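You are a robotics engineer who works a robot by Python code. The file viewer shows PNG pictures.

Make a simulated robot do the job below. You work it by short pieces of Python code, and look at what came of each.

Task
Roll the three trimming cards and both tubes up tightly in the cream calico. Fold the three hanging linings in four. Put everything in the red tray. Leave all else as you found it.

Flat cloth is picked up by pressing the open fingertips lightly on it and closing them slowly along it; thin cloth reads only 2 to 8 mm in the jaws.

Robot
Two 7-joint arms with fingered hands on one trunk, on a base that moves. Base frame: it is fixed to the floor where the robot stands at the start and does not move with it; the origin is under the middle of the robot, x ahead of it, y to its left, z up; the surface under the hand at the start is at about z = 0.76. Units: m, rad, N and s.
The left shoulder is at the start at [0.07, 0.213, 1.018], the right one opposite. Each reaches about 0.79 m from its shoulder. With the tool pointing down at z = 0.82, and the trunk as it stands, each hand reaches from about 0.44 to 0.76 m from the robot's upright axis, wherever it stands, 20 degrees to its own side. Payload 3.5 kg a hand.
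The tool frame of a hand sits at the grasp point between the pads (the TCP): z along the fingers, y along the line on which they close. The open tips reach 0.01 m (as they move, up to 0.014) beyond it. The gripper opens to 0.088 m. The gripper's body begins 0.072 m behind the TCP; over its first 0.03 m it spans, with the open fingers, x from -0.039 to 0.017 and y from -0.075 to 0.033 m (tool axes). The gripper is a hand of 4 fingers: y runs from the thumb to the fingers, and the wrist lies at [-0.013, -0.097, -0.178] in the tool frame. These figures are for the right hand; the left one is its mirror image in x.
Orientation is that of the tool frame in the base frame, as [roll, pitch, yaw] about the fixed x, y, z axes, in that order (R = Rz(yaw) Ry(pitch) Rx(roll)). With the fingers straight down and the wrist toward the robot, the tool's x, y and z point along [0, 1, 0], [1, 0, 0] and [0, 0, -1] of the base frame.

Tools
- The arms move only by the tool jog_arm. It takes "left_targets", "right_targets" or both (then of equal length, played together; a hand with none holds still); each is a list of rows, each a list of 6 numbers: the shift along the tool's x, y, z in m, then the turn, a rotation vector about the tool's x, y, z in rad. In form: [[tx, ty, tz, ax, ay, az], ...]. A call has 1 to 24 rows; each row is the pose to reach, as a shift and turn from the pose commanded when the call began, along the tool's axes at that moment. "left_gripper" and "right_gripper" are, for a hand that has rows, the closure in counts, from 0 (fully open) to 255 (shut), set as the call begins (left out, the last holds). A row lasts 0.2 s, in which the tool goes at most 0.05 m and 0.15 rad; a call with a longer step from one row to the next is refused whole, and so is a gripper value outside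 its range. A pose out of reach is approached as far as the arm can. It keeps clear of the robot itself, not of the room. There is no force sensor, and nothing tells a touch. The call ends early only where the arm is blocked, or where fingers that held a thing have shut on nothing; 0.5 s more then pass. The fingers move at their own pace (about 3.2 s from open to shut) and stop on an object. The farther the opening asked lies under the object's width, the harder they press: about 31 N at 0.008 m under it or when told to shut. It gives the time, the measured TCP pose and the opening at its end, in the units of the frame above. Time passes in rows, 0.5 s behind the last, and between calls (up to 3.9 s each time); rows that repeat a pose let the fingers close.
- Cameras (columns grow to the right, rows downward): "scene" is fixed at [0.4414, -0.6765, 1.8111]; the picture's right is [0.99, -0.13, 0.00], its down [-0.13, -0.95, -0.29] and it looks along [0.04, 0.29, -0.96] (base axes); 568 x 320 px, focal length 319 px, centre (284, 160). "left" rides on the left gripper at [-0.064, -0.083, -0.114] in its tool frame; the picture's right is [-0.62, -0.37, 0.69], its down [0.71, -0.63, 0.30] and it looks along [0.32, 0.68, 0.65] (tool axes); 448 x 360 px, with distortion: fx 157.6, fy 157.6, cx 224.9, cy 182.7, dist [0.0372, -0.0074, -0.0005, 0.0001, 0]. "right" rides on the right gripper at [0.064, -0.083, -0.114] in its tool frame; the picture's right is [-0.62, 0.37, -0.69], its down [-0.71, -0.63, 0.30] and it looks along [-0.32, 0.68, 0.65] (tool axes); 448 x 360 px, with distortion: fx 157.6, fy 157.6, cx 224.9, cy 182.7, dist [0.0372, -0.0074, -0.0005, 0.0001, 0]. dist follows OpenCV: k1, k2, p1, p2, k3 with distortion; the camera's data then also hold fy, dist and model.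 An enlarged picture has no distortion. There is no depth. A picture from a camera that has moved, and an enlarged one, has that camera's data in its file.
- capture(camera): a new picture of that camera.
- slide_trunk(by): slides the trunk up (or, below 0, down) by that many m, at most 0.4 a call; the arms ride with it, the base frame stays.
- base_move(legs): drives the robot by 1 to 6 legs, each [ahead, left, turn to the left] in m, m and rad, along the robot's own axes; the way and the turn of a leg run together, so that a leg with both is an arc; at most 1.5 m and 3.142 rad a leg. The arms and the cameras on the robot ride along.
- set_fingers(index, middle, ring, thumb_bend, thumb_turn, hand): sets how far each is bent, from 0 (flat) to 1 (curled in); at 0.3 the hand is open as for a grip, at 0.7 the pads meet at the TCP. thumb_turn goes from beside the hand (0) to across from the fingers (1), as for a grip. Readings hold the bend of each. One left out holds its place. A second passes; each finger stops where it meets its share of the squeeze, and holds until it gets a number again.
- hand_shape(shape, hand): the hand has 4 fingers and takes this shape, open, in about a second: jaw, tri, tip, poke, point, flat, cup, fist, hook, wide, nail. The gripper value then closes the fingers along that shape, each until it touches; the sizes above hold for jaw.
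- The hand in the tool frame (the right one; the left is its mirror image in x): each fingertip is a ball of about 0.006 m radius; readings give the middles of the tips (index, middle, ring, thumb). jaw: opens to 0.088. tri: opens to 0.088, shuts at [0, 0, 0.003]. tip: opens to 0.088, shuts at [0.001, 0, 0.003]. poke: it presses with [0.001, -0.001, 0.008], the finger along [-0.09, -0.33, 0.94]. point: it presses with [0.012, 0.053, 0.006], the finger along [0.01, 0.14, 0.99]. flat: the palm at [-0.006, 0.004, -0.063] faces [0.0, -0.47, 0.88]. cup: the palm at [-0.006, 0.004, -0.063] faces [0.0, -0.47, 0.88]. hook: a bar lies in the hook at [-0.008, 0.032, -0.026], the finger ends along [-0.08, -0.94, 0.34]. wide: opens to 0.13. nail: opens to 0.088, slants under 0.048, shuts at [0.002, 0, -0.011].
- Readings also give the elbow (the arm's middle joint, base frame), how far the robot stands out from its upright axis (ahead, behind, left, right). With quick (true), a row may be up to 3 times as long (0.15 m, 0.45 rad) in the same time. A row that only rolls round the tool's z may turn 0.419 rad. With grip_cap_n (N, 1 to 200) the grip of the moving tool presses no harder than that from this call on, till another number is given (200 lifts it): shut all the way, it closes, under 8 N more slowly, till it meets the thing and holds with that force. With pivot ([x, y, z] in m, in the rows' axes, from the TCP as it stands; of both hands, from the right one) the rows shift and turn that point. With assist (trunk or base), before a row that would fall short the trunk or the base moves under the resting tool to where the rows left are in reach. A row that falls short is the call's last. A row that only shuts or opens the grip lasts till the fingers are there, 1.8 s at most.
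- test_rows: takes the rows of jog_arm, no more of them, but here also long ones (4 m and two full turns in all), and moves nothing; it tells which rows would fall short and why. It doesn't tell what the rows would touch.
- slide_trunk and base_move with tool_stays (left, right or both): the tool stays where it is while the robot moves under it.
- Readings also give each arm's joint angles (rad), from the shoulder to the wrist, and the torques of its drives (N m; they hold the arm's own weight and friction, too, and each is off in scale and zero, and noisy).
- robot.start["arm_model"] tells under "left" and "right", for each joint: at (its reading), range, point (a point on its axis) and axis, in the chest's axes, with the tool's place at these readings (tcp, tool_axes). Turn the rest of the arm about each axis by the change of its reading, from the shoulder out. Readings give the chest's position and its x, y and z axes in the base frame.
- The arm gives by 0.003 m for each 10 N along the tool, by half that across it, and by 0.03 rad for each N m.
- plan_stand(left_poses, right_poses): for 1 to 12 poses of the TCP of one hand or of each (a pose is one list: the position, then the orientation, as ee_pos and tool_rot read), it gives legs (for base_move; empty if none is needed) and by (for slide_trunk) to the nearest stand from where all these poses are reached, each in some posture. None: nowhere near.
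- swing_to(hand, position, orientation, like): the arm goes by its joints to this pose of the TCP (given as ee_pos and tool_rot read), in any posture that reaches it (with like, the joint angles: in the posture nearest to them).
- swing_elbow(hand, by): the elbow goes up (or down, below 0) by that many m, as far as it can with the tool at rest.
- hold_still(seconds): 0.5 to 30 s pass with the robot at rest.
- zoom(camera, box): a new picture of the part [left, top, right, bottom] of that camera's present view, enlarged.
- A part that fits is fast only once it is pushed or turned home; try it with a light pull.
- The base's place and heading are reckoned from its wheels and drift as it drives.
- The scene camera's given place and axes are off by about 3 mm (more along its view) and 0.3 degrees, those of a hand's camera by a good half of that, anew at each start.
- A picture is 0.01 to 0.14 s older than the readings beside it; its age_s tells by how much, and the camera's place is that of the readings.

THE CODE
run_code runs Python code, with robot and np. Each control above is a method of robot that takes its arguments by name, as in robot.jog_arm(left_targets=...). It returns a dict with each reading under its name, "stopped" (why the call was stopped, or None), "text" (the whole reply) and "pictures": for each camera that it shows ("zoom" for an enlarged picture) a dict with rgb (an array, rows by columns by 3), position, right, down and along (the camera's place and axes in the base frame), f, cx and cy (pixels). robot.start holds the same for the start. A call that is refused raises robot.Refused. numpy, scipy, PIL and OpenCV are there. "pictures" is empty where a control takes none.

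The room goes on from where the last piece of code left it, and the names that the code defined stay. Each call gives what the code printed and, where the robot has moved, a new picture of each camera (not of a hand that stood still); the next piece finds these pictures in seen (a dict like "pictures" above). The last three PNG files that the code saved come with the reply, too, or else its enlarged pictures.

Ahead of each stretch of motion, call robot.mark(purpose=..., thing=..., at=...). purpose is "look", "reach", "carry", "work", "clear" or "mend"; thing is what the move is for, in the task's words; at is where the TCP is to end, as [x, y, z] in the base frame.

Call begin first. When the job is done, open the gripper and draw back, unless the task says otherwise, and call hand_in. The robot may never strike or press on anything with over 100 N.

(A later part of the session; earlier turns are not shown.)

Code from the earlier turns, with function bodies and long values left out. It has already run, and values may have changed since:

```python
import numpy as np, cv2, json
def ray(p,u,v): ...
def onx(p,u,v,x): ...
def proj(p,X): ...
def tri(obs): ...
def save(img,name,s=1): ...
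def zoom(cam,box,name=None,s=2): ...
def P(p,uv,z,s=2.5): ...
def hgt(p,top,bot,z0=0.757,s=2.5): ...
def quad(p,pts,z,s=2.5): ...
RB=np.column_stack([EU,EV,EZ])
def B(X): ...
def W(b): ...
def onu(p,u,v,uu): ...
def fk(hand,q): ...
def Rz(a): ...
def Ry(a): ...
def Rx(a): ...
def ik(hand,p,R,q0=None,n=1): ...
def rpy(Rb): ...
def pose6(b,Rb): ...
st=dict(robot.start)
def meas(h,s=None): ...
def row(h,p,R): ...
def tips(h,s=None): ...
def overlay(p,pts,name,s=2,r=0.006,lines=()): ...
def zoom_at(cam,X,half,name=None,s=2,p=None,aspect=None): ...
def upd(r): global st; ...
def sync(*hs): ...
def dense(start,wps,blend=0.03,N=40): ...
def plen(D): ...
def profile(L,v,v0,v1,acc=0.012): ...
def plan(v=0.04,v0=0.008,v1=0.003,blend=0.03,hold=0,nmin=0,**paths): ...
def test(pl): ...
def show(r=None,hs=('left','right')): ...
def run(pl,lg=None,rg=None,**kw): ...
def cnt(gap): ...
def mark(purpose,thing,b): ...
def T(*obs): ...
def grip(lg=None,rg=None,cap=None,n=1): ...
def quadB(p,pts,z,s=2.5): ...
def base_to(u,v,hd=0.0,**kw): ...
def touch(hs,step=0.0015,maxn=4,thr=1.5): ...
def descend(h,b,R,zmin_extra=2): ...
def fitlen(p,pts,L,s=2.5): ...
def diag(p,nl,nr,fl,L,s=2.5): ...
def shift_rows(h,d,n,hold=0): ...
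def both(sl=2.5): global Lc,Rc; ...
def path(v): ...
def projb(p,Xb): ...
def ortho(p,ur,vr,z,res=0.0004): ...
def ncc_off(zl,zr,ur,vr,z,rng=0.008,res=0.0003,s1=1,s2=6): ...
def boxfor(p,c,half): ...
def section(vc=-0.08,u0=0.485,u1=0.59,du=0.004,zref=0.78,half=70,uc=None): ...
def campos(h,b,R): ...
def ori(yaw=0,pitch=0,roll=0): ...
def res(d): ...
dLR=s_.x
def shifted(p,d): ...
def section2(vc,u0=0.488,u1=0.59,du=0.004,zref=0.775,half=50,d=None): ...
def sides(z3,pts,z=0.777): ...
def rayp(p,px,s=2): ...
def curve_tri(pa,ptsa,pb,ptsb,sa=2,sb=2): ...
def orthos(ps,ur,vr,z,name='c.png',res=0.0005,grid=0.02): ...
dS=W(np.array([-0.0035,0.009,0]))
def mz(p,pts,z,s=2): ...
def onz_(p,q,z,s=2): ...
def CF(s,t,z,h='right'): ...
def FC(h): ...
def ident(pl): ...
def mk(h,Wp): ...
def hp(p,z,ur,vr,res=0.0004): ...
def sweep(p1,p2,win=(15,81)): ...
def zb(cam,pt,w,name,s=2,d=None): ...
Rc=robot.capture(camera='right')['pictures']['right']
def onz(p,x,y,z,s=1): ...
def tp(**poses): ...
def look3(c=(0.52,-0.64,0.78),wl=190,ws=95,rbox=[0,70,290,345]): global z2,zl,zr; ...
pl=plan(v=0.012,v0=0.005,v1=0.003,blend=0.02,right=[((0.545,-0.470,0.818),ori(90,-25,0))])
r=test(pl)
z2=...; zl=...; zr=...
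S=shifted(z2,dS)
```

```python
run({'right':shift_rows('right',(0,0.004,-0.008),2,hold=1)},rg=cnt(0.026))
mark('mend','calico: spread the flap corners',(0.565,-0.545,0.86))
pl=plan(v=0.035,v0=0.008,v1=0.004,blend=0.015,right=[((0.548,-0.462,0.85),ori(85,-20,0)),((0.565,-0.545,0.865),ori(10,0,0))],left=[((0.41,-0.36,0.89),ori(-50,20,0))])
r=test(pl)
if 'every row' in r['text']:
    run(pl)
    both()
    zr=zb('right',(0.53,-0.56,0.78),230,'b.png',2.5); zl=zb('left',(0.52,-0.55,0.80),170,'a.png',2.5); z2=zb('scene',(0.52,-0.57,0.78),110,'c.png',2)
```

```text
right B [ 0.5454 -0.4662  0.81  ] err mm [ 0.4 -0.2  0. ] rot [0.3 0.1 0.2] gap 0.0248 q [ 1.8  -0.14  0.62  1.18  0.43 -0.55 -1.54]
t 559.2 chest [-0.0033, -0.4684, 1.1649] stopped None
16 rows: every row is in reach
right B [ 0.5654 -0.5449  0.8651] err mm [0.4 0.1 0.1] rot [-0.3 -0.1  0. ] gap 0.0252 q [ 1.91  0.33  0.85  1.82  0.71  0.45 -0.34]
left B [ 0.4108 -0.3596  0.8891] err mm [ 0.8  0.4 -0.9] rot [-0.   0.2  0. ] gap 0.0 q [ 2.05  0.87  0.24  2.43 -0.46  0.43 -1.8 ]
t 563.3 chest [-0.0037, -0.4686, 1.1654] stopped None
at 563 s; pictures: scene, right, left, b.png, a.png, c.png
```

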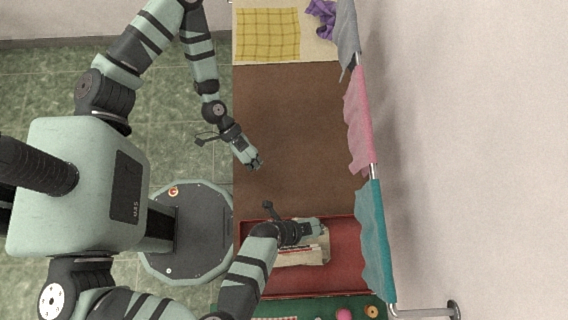

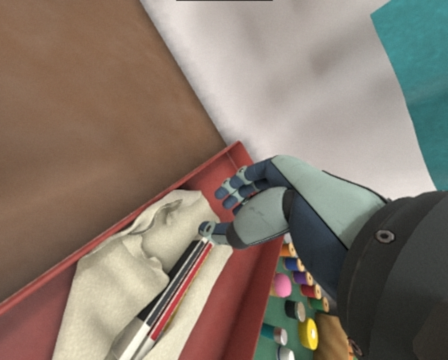

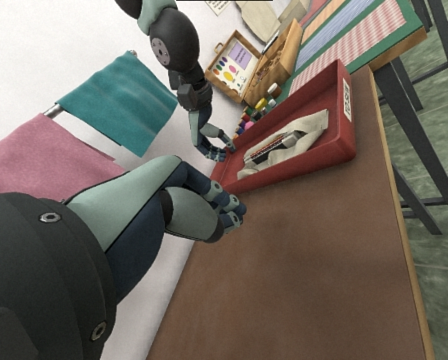

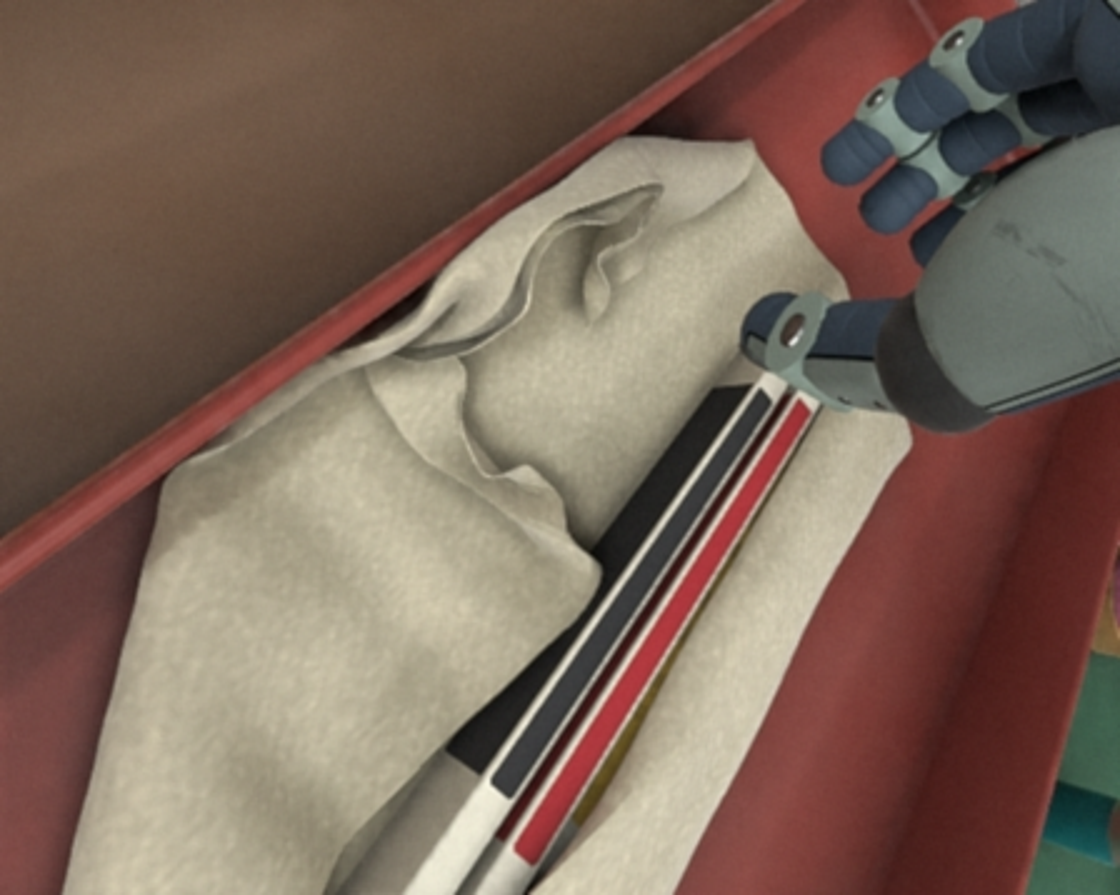

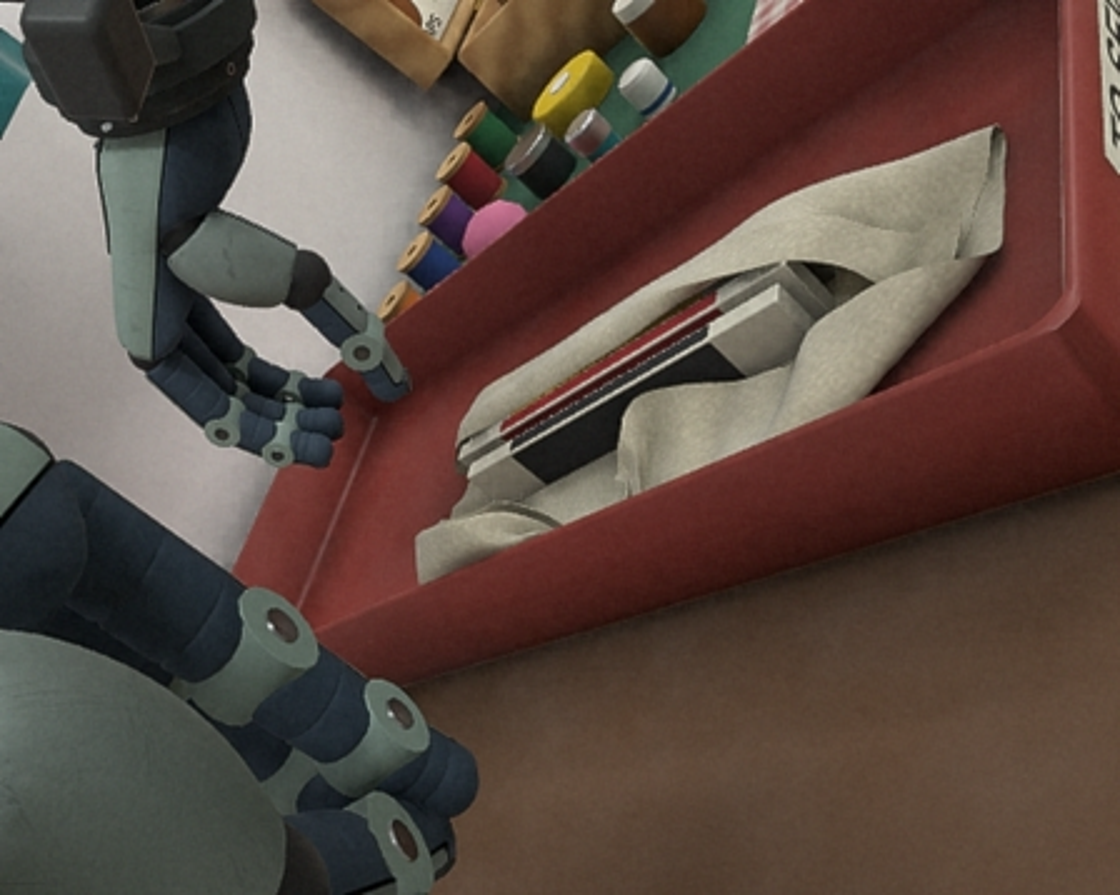

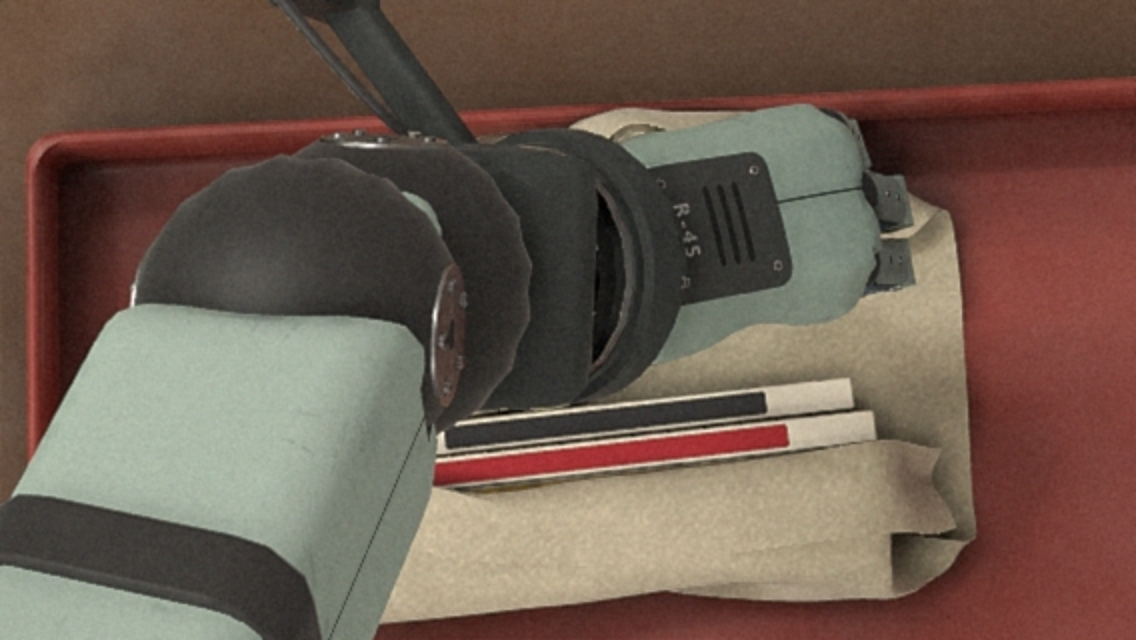

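```python
L_=shifted(zl,dLR)
print('corner',T((zr,600,575,2.5),(L_,635,398,2.5)))
print('hem',T((zr,523,465,2.5),(L_,617,462,2.5)))
print('black near top',T((zr,510,797,2.5),(shifted(z2,dS),447,447,2)))
orthos([zr],(0.40,0.66),(-0.66,-0.49),0.772,res=0.00025,grid=0.01)
za=zb('right',(0.52,-0.565,0.775),90,'a.png',2.5)
```

```text
corner (array([ 0.5217, -0.5907,  0.7761]), array([0.001, 0.001]))
hem (array([ 0.5234, -0.5585,  0.7766]), array([0.0026, 0.0026]))
black near top (array([ 0.482 , -0.6027,  0.7802]), array([0.0016, 0.0016]))
at 563 s; pictures: c.png, a.png
```

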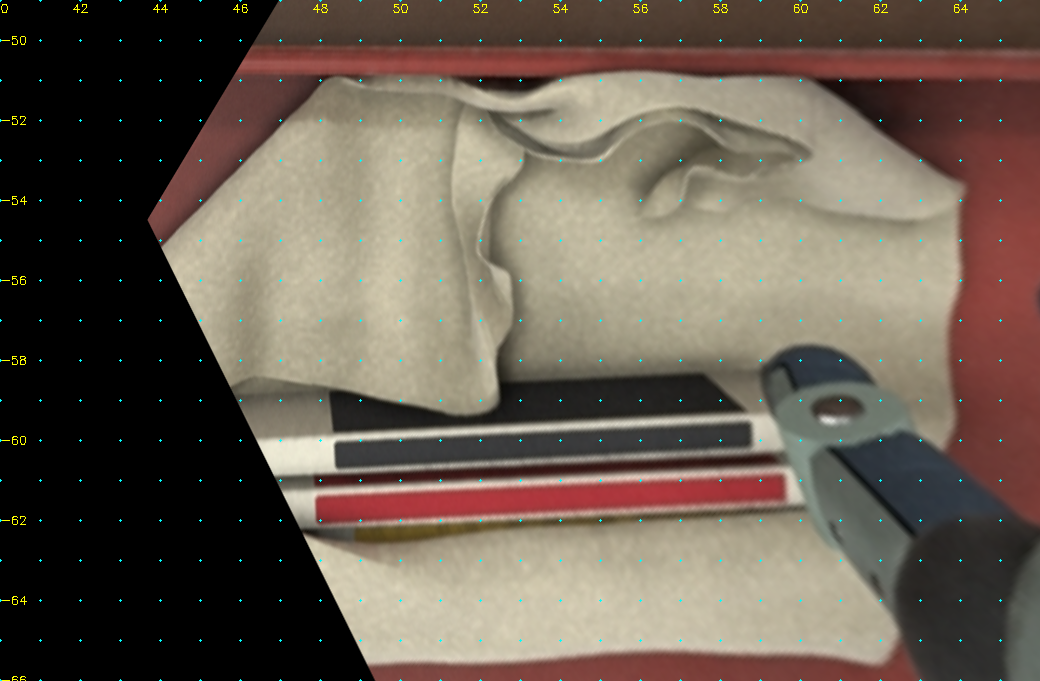

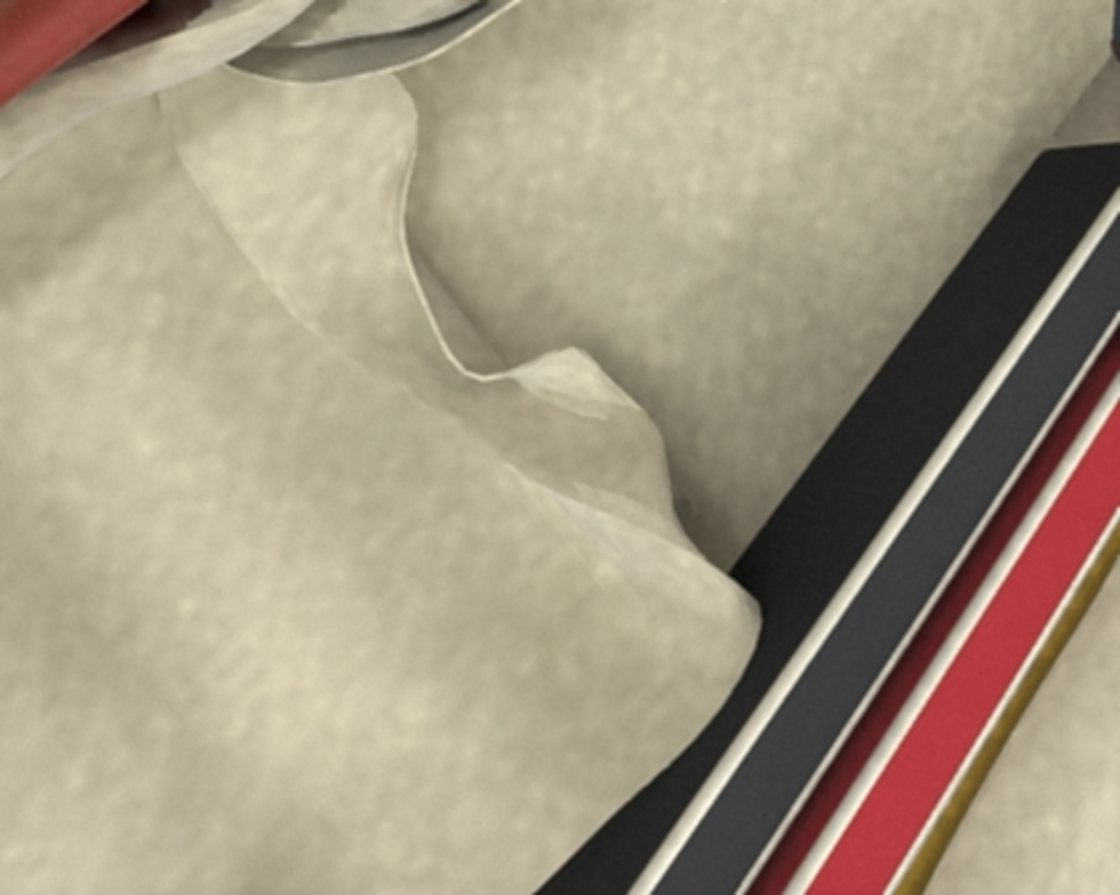

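```python
run(plan(v=0.025,v0=0.008,v1=0.002,blend=0.015,right=[((0.522,-0.554,0.815),ori(0,-3,0)),((0.519,-0.554,0.777),ori(0,-4,0))]))
touch(['right'],step=0.0015,maxn=4)
print(B(tips('right')))
both()
zr=zoom('right',[150,160,270,270],'b.png',2.5); zl=zb('left',(0.52,-0.56,0.78),80,'a.png',2.5)
```

```text
right B [ 0.5186 -0.5539  0.7768] err mm [-0.4  0.1 -0.2] rot [-0.  -0.1 -0. ] gap 0.0252 q [ 1.7   0.25  0.81  1.8   0.78  0.6  -0.1 ]
t 565.2 chest [-0.0034, -0.4685, 1.1642] stopped None
right z 0.776 lag 0.7 dtau [-0.9 -0.2 -0.   0.2 -0.   0.1  0. ] [[0.0053, 0.0189, 0.0035], [-0.0092, 0.019, 0.0046], [-0.0232, 0.0187, 0.0002], [-0.0003, -0.02, 0.0031]]
right z 0.7744 lag 0.6 dtau [-0.7 -1.   0.   0.1  0.   0.1  0. ] [[0.0053, 0.0189, 0.0035], [-0.0092, 0.019, 0.0046], [-0.0232, 0.0187, 0.0002], [-0.0003, -0.02, 0.0031]]
right z 0.7733 lag 1.0 dtau [-1.4 -1.  -0.4  0.3  0.1  0.   0. ] [[0.0053, 0.0189, 0.0035], [-0.0084, 0.0183, 0.0036], [-0.0232, 0.0187, 0.0002], [-0.0003, -0.02, 0.0031]]
[[ 0.5382 -0.5493  0.7686]
 [ 0.5376 -0.563   0.7685]
 [ 0.5382 -0.5778  0.7719]
 [ 0.4994 -0.5548  0.7715]]
at 567 s; pictures: scene, right, b.png, a.png
```

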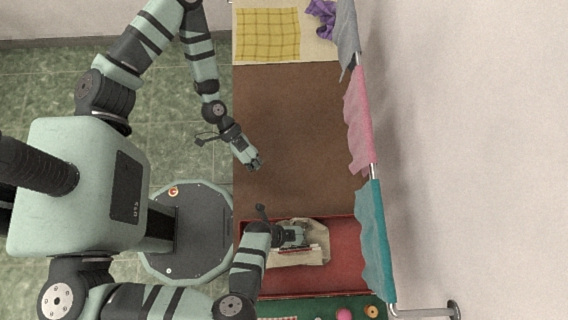

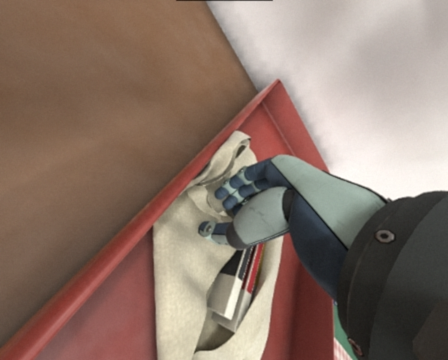

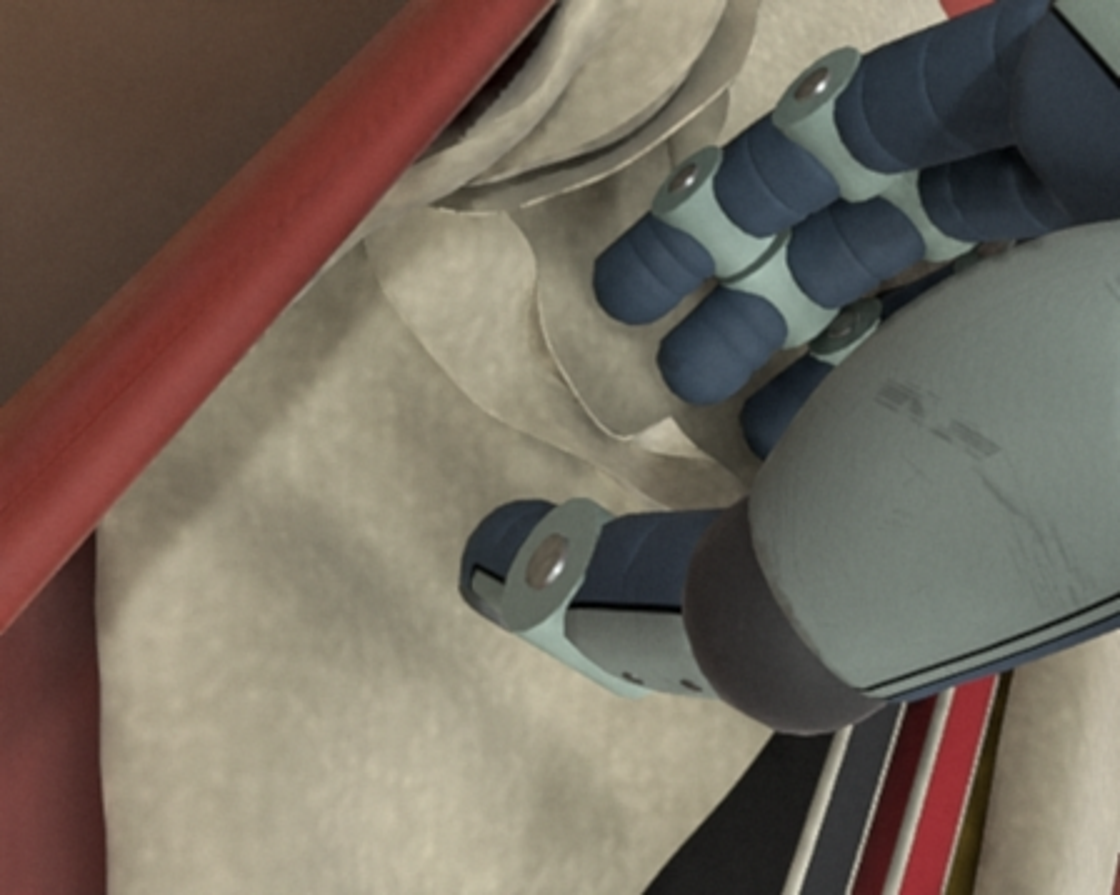

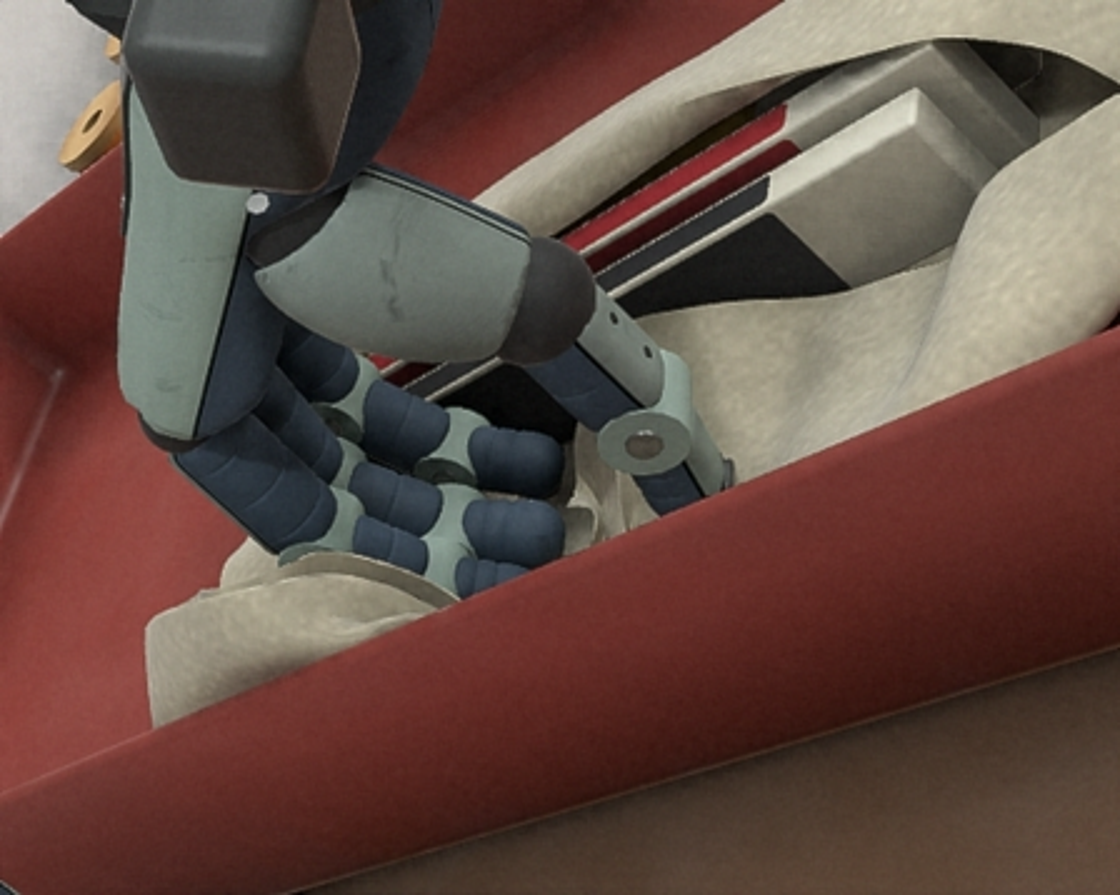

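```python
run({'right':[(W((0.519,-0.554,0.7738)),RB@ori(0,-4,0))]*8},rg=255,grip_cap_n=7)
print(st['right_fingertips'])
zr=zoom('right',[150,160,270,270],'b.png',2.5)
t=np.array(st['right_fingertips'])
print('sep',t[0,1]-t[3,1],t[1,1]-t[3,1])
```

```text
right B [ 0.5193 -0.5548  0.7741] err mm [ 0.3 -0.8  0.3] rot [-0.  -0.1 -0. ] gap 0.0 q [ 1.7   0.25  0.8   1.8   0.77  0.6  -0.1 ]
t 568.3 chest [-0.0035, -0.4685, 1.1642] stopped None
[[0.0063, -0.0012, 0.002], [-0.0097, 0.0005, 0.0042], [-0.0226, -0.0007, 0.0], [-0.0002, -0.0028, 0.0024]]
sep 0.0016 0.0033
at 568 s; pictures: scene, right, b.png
```

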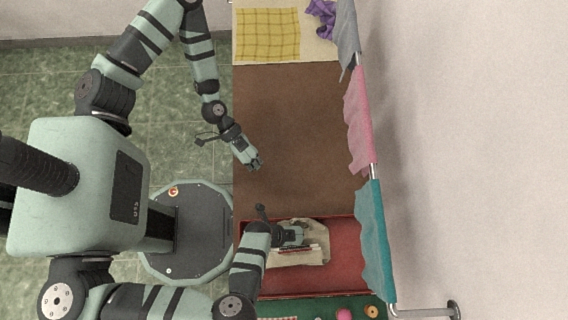

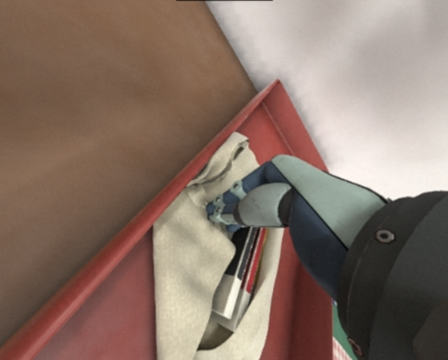

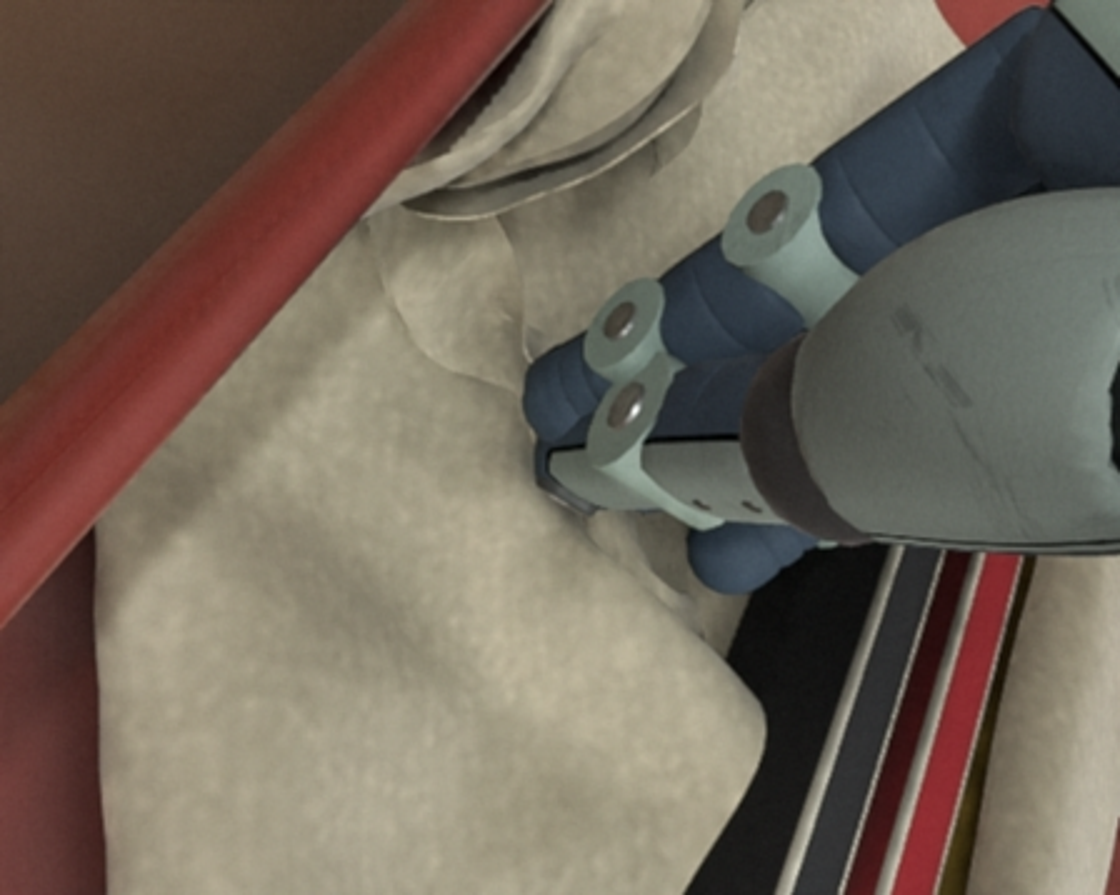

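```python
run(plan(v=0.02,v0=0.008,v1=0.004,blend=0.008,hold=1,right=[((0.519,-0.554,0.795),ori(3,-4,0)),((0.514,-0.566,0.803),ori(30,-6,0))]),rg=cnt(0.040))
print(B(tips('right')))
both()
zr=zb('right',(0.51,-0.575,0.775),130,'b.png',2.5); zl=zb('left',(0.50,-0.58,0.78),80,'a.png',2.5)
orthos([zr],(0.44,0.58),(-0.63,-0.51),0.774,res=0.0002,grid=0.01)
```

```text
right B [ 0.5141 -0.5661  0.8033] err mm [ 0.1 -0.1  0.3] rot [0.3 0.1 0.1] gap 0.0403 q [ 1.84  0.43  0.69  1.87  0.39  0.36 -0.82]
t 570.8 chest [-0.0035, -0.4688, 1.1644] stopped None
[[ 0.5338 -0.5493  0.7971]
 [ 0.5414 -0.5619  0.7977]
 [ 0.5489 -0.5728  0.8002]
 [ 0.4909 -0.5795  0.8049]]
at 571 s; pictures: scene, right, b.png, a.png, c.png
```

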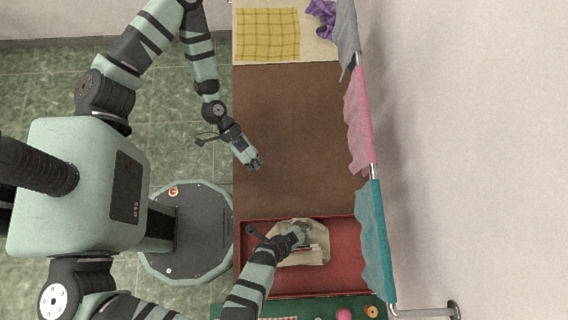

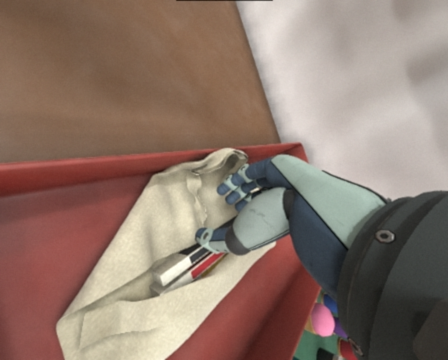

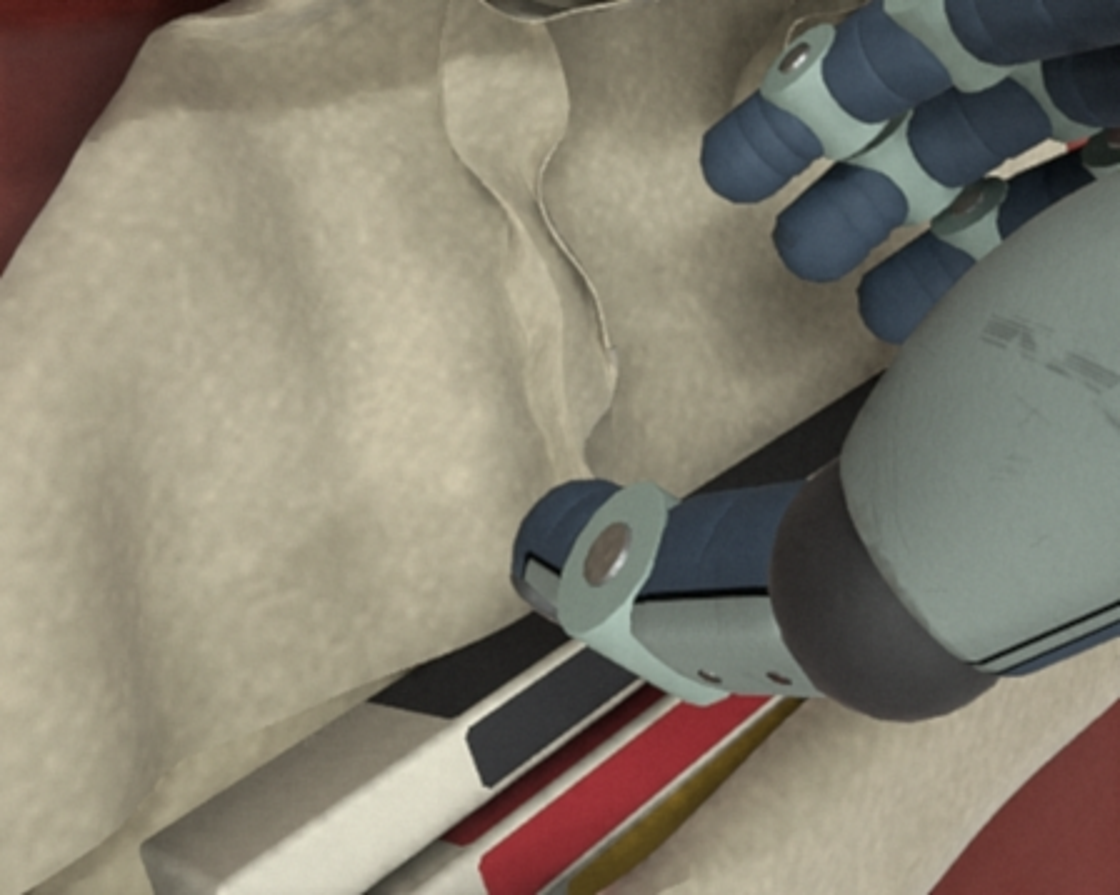

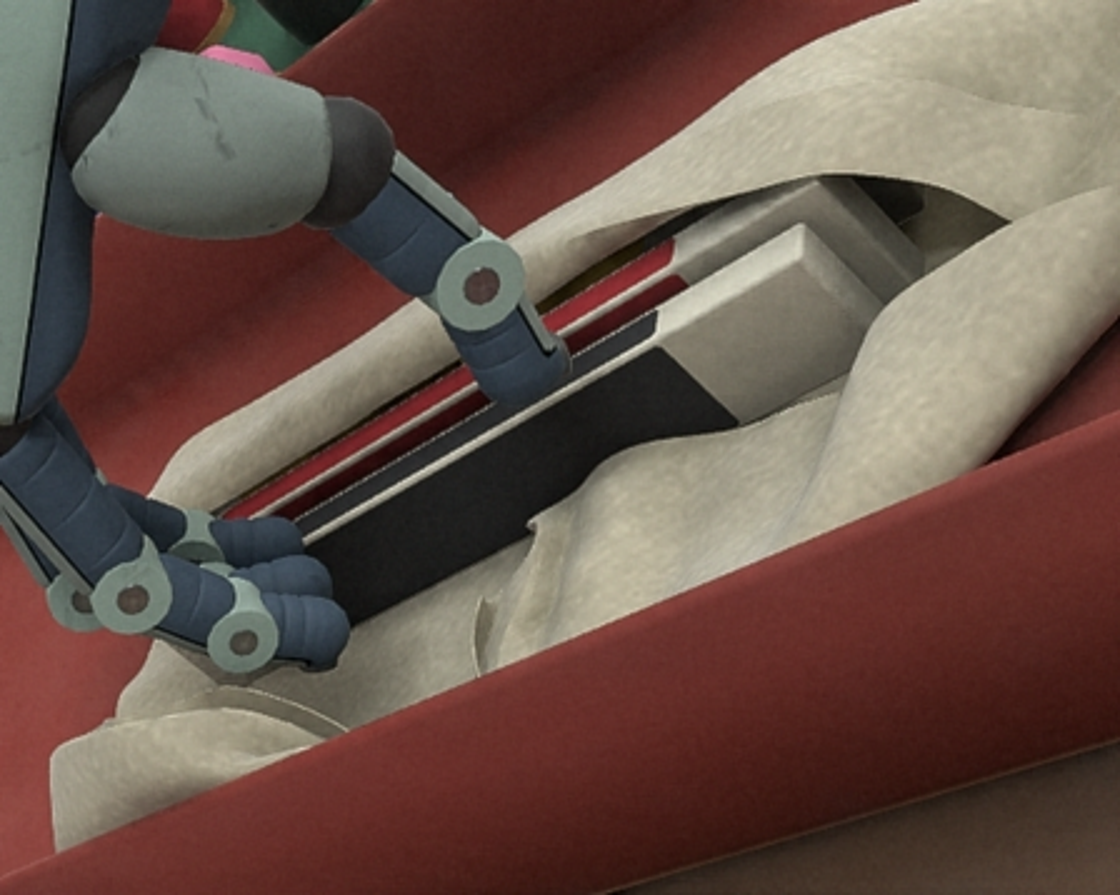

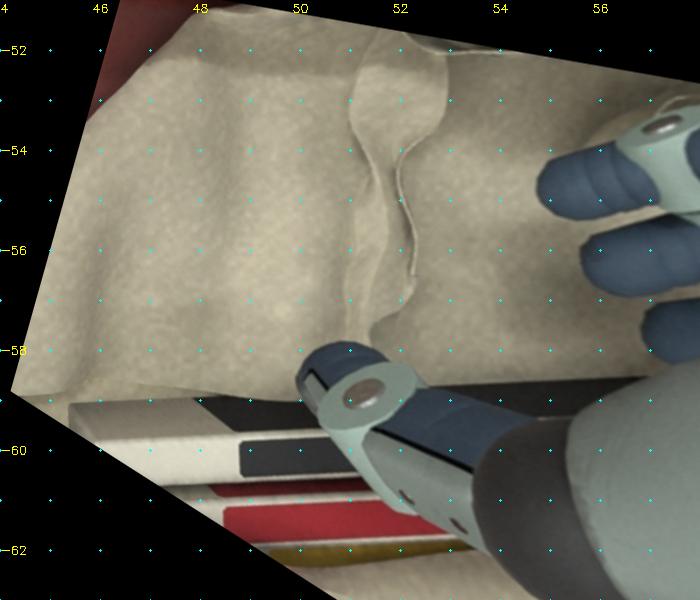

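```python
run(plan(v=0.02,v0=0.008,v1=0.002,blend=0.008,right=[((0.492,-0.561,0.793),ori(14,-1,0)),((0.489,-0.561,0.7775),ori(12,0,0))]),rg=cnt(0.032))
touch(['right'],step=0.0012,maxn=4)
print(B(tips('right')))
grip(rg=255,cap=7,n=8)
t=np.array(st['right_fingertips']);print('sep',t[0,1]-t[3,1],t[1,1]-t[3,1])
both()
zr=zoom('right',[110,140,290,320],'b.png',2.5); zl=zb('left',(0.50,-0.57,0.78),90,'a.png',2.5)
```

```text
right B [ 0.489  -0.5615  0.777 ] err mm [ 0.  -0.5 -0.5] rot [-0.1  0.1  0.2] gap 0.0338 q [ 1.71  0.37  0.73  1.98  0.54  0.76 -0.42]
t 573.4 chest [-0.0039, -0.4686, 1.1652] stopped None
right z 0.7764 lag 0.6 dtau [-0.3  0.8 -0.4  0.2 -0.1  0.  -0. ] [[0.005, 0.022, 0.0025], [-0.0095, 0.0226, 0.0024], [-0.0227, 0.0235, 0.0005], [0.0004, -0.0232, 0.0021]]
right z 0.7752 lag 0.6 dtau [-0.  -0.   0.1  0.   0.1  0.   0. ] [[0.005, 0.022, 0.0025], [-0.0095, 0.0226, 0.0024], [-0.0227, 0.0235, 0.0005], [0.0004, -0.0232, 0.0021]]
right z 0.7735 lag 0.1 dtau [-0.  -0.1 -0.2  0.1 -0.1 -0.  -0. ] [[0.005, 0.022, 0.0025], [-0.0095, 0.0226, 0.0024], [-0.0227, 0.0235, 0.0005], [0.0004, -0.0232, 0.0021]]
right z 0.773 lag 0.8 dtau [ 0.   0.1 -0.   0.3  0.  -0.1  0. ] [[0.005, 0.022, 0.0025], [-0.0095, 0.0226, 0.0024], [-0.0227, 0.0235, 0.0005], [0.0004, -0.0232, 0.0021]]
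[[ 0.5096 -0.551   0.7705]
 [ 0.5133 -0.5651  0.7706]
 [ 0.5169 -0.5778  0.7725]
 [ 0.4664 -0.5651  0.7709]]
right B [ 0.4891 -0.5608  0.7737] err mm [0.1 0.2 1. ] rot [-0.1  0.1  0.2] gap 0.0 q [ 1.7   0.37  0.73  1.97  0.53  0.77 -0.42]
t 579.4 chest [-0.0044, -0.4684, 1.1652] stopped None
  tips [[0.006, -0.0006, 0.002], [-0.0096, -0.0003, 0.004], [-0.024, -0.0009, -0.0006], [-0.0016, -0.0049, 0.0037]] [0.71, 0.71, 0.72, 0.7, 1.0]
sep 0.0043 0.0046
at 579 s; pictures: scene, right, b.png, a.png
```

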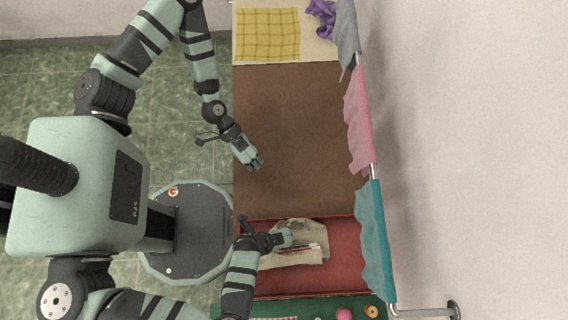

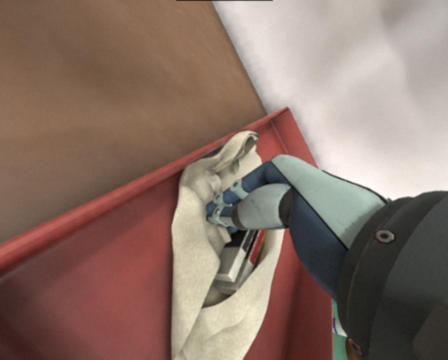

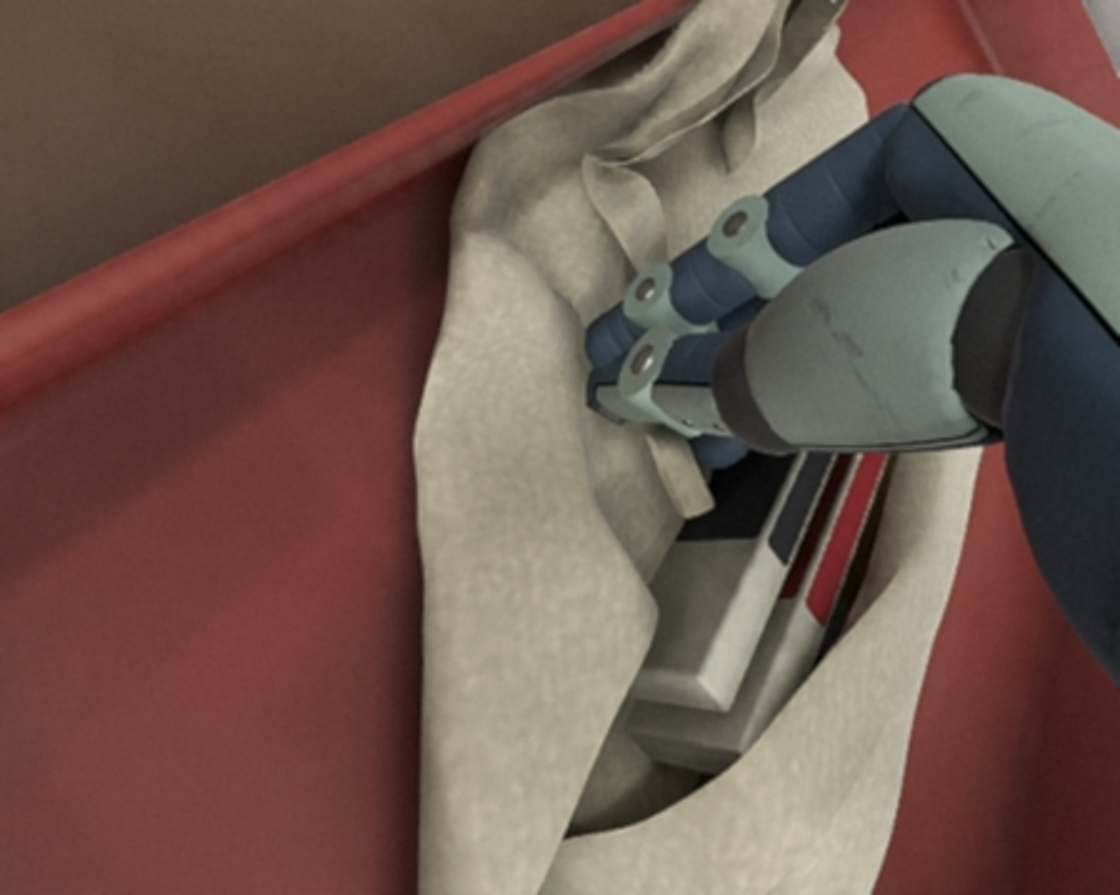

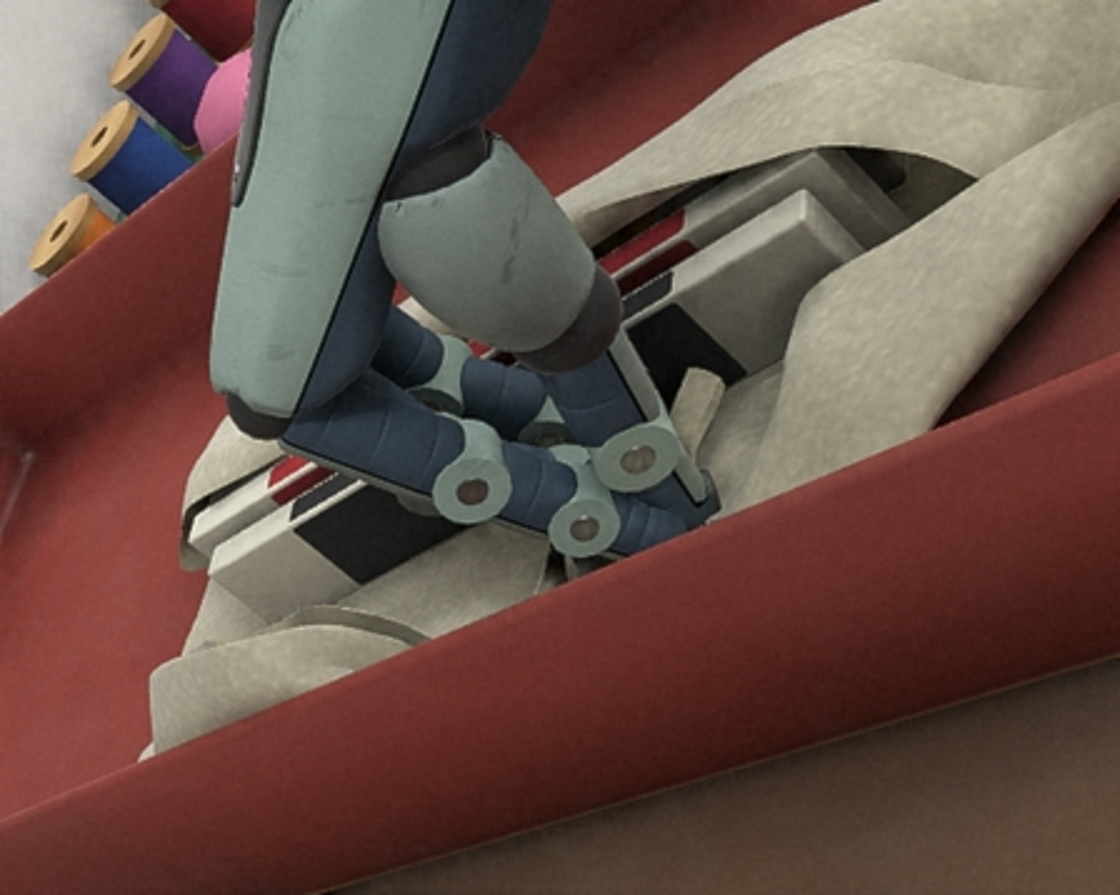

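```python
z2old=z2
z2=zb('scene',(0.52,-0.57,0.78),110,'b.png',2)
orthos([shifted(z2old,dS),shifted(z2,dS),Rc],(0.37,0.67),(-0.68,-0.48),0.772,res=0.0005,grid=0.01)
```

```text
at 579 s; pictures: b.png, c.png
```

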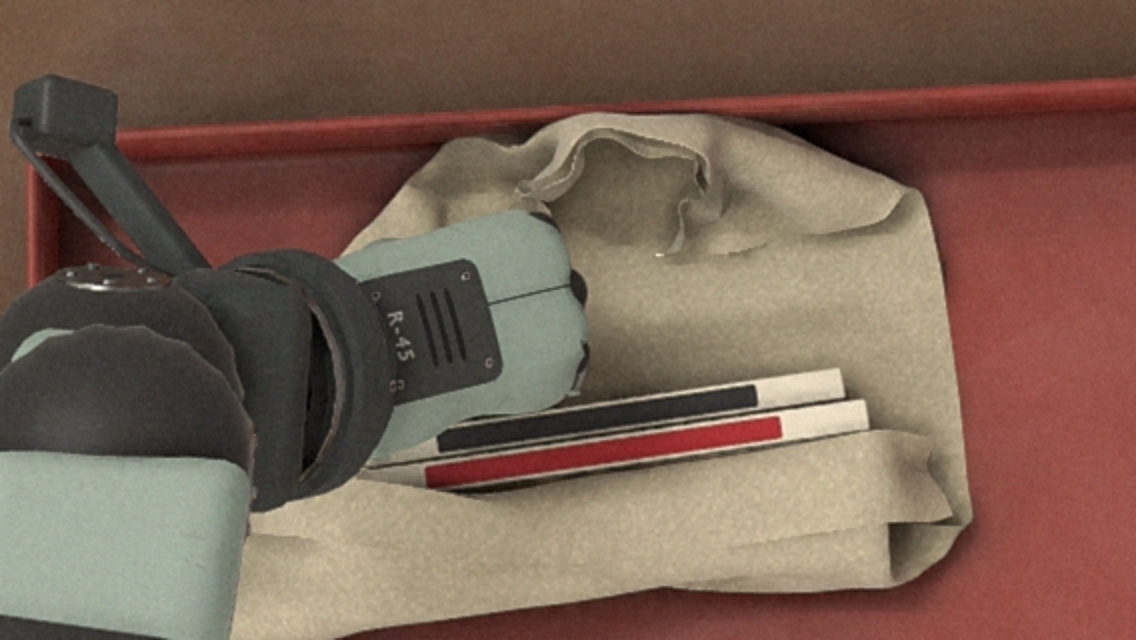

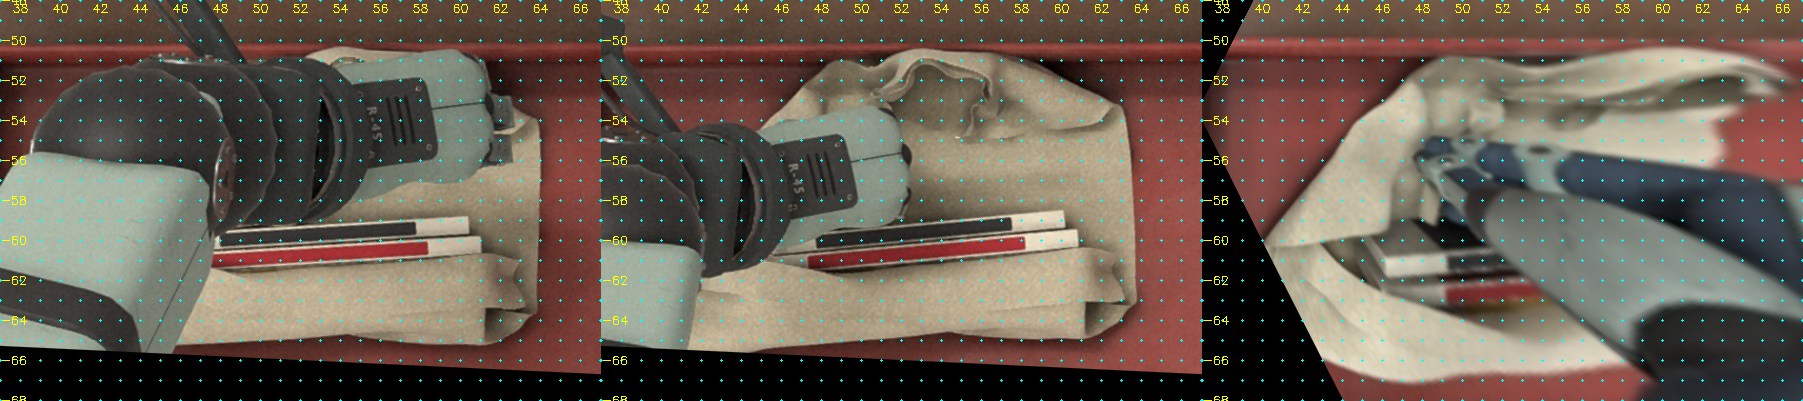

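```python
pl=plan(v=0.012,v0=0.005,v1=0.003,blend=0.02,right=[((0.452,-0.557,0.7722),ori(10,0,0)),((0.420,-0.545,0.7718),ori(8,0,0))])
r=test(pl)
if 'every row' in r['text']:
    run(pl)
    print(st['right_fingertips'])
    both()
    zr=zoom('right',[90,130,310,350],'b.png',2.5); zl=zb('left',(0.48,-0.57,0.78),150,'a.png',2.5); z2=zb('scene',(0.52,-0.57,0.78),110,'c.png',2)
```

```text
7 rows: every row is in reach
right B [ 0.4228 -0.5457  0.774 ] err mm [ 2.8 -0.7  2.2] rot [ 0.  -0.2  0. ] gap 0.0 q [1.61 0.26 0.83 2.13 0.95 0.98 0.07]
t 581.1 chest [-0.0043, -0.4683, 1.1656] stopped None
[[0.006, -0.0006, 0.002], [-0.0096, -0.0003, 0.004], [-0.024, -0.0009, -0.0006], [-0.0016, -0.0049, 0.0037]]
at 582 s; pictures: scene, right, b.png, a.png, c.png
```

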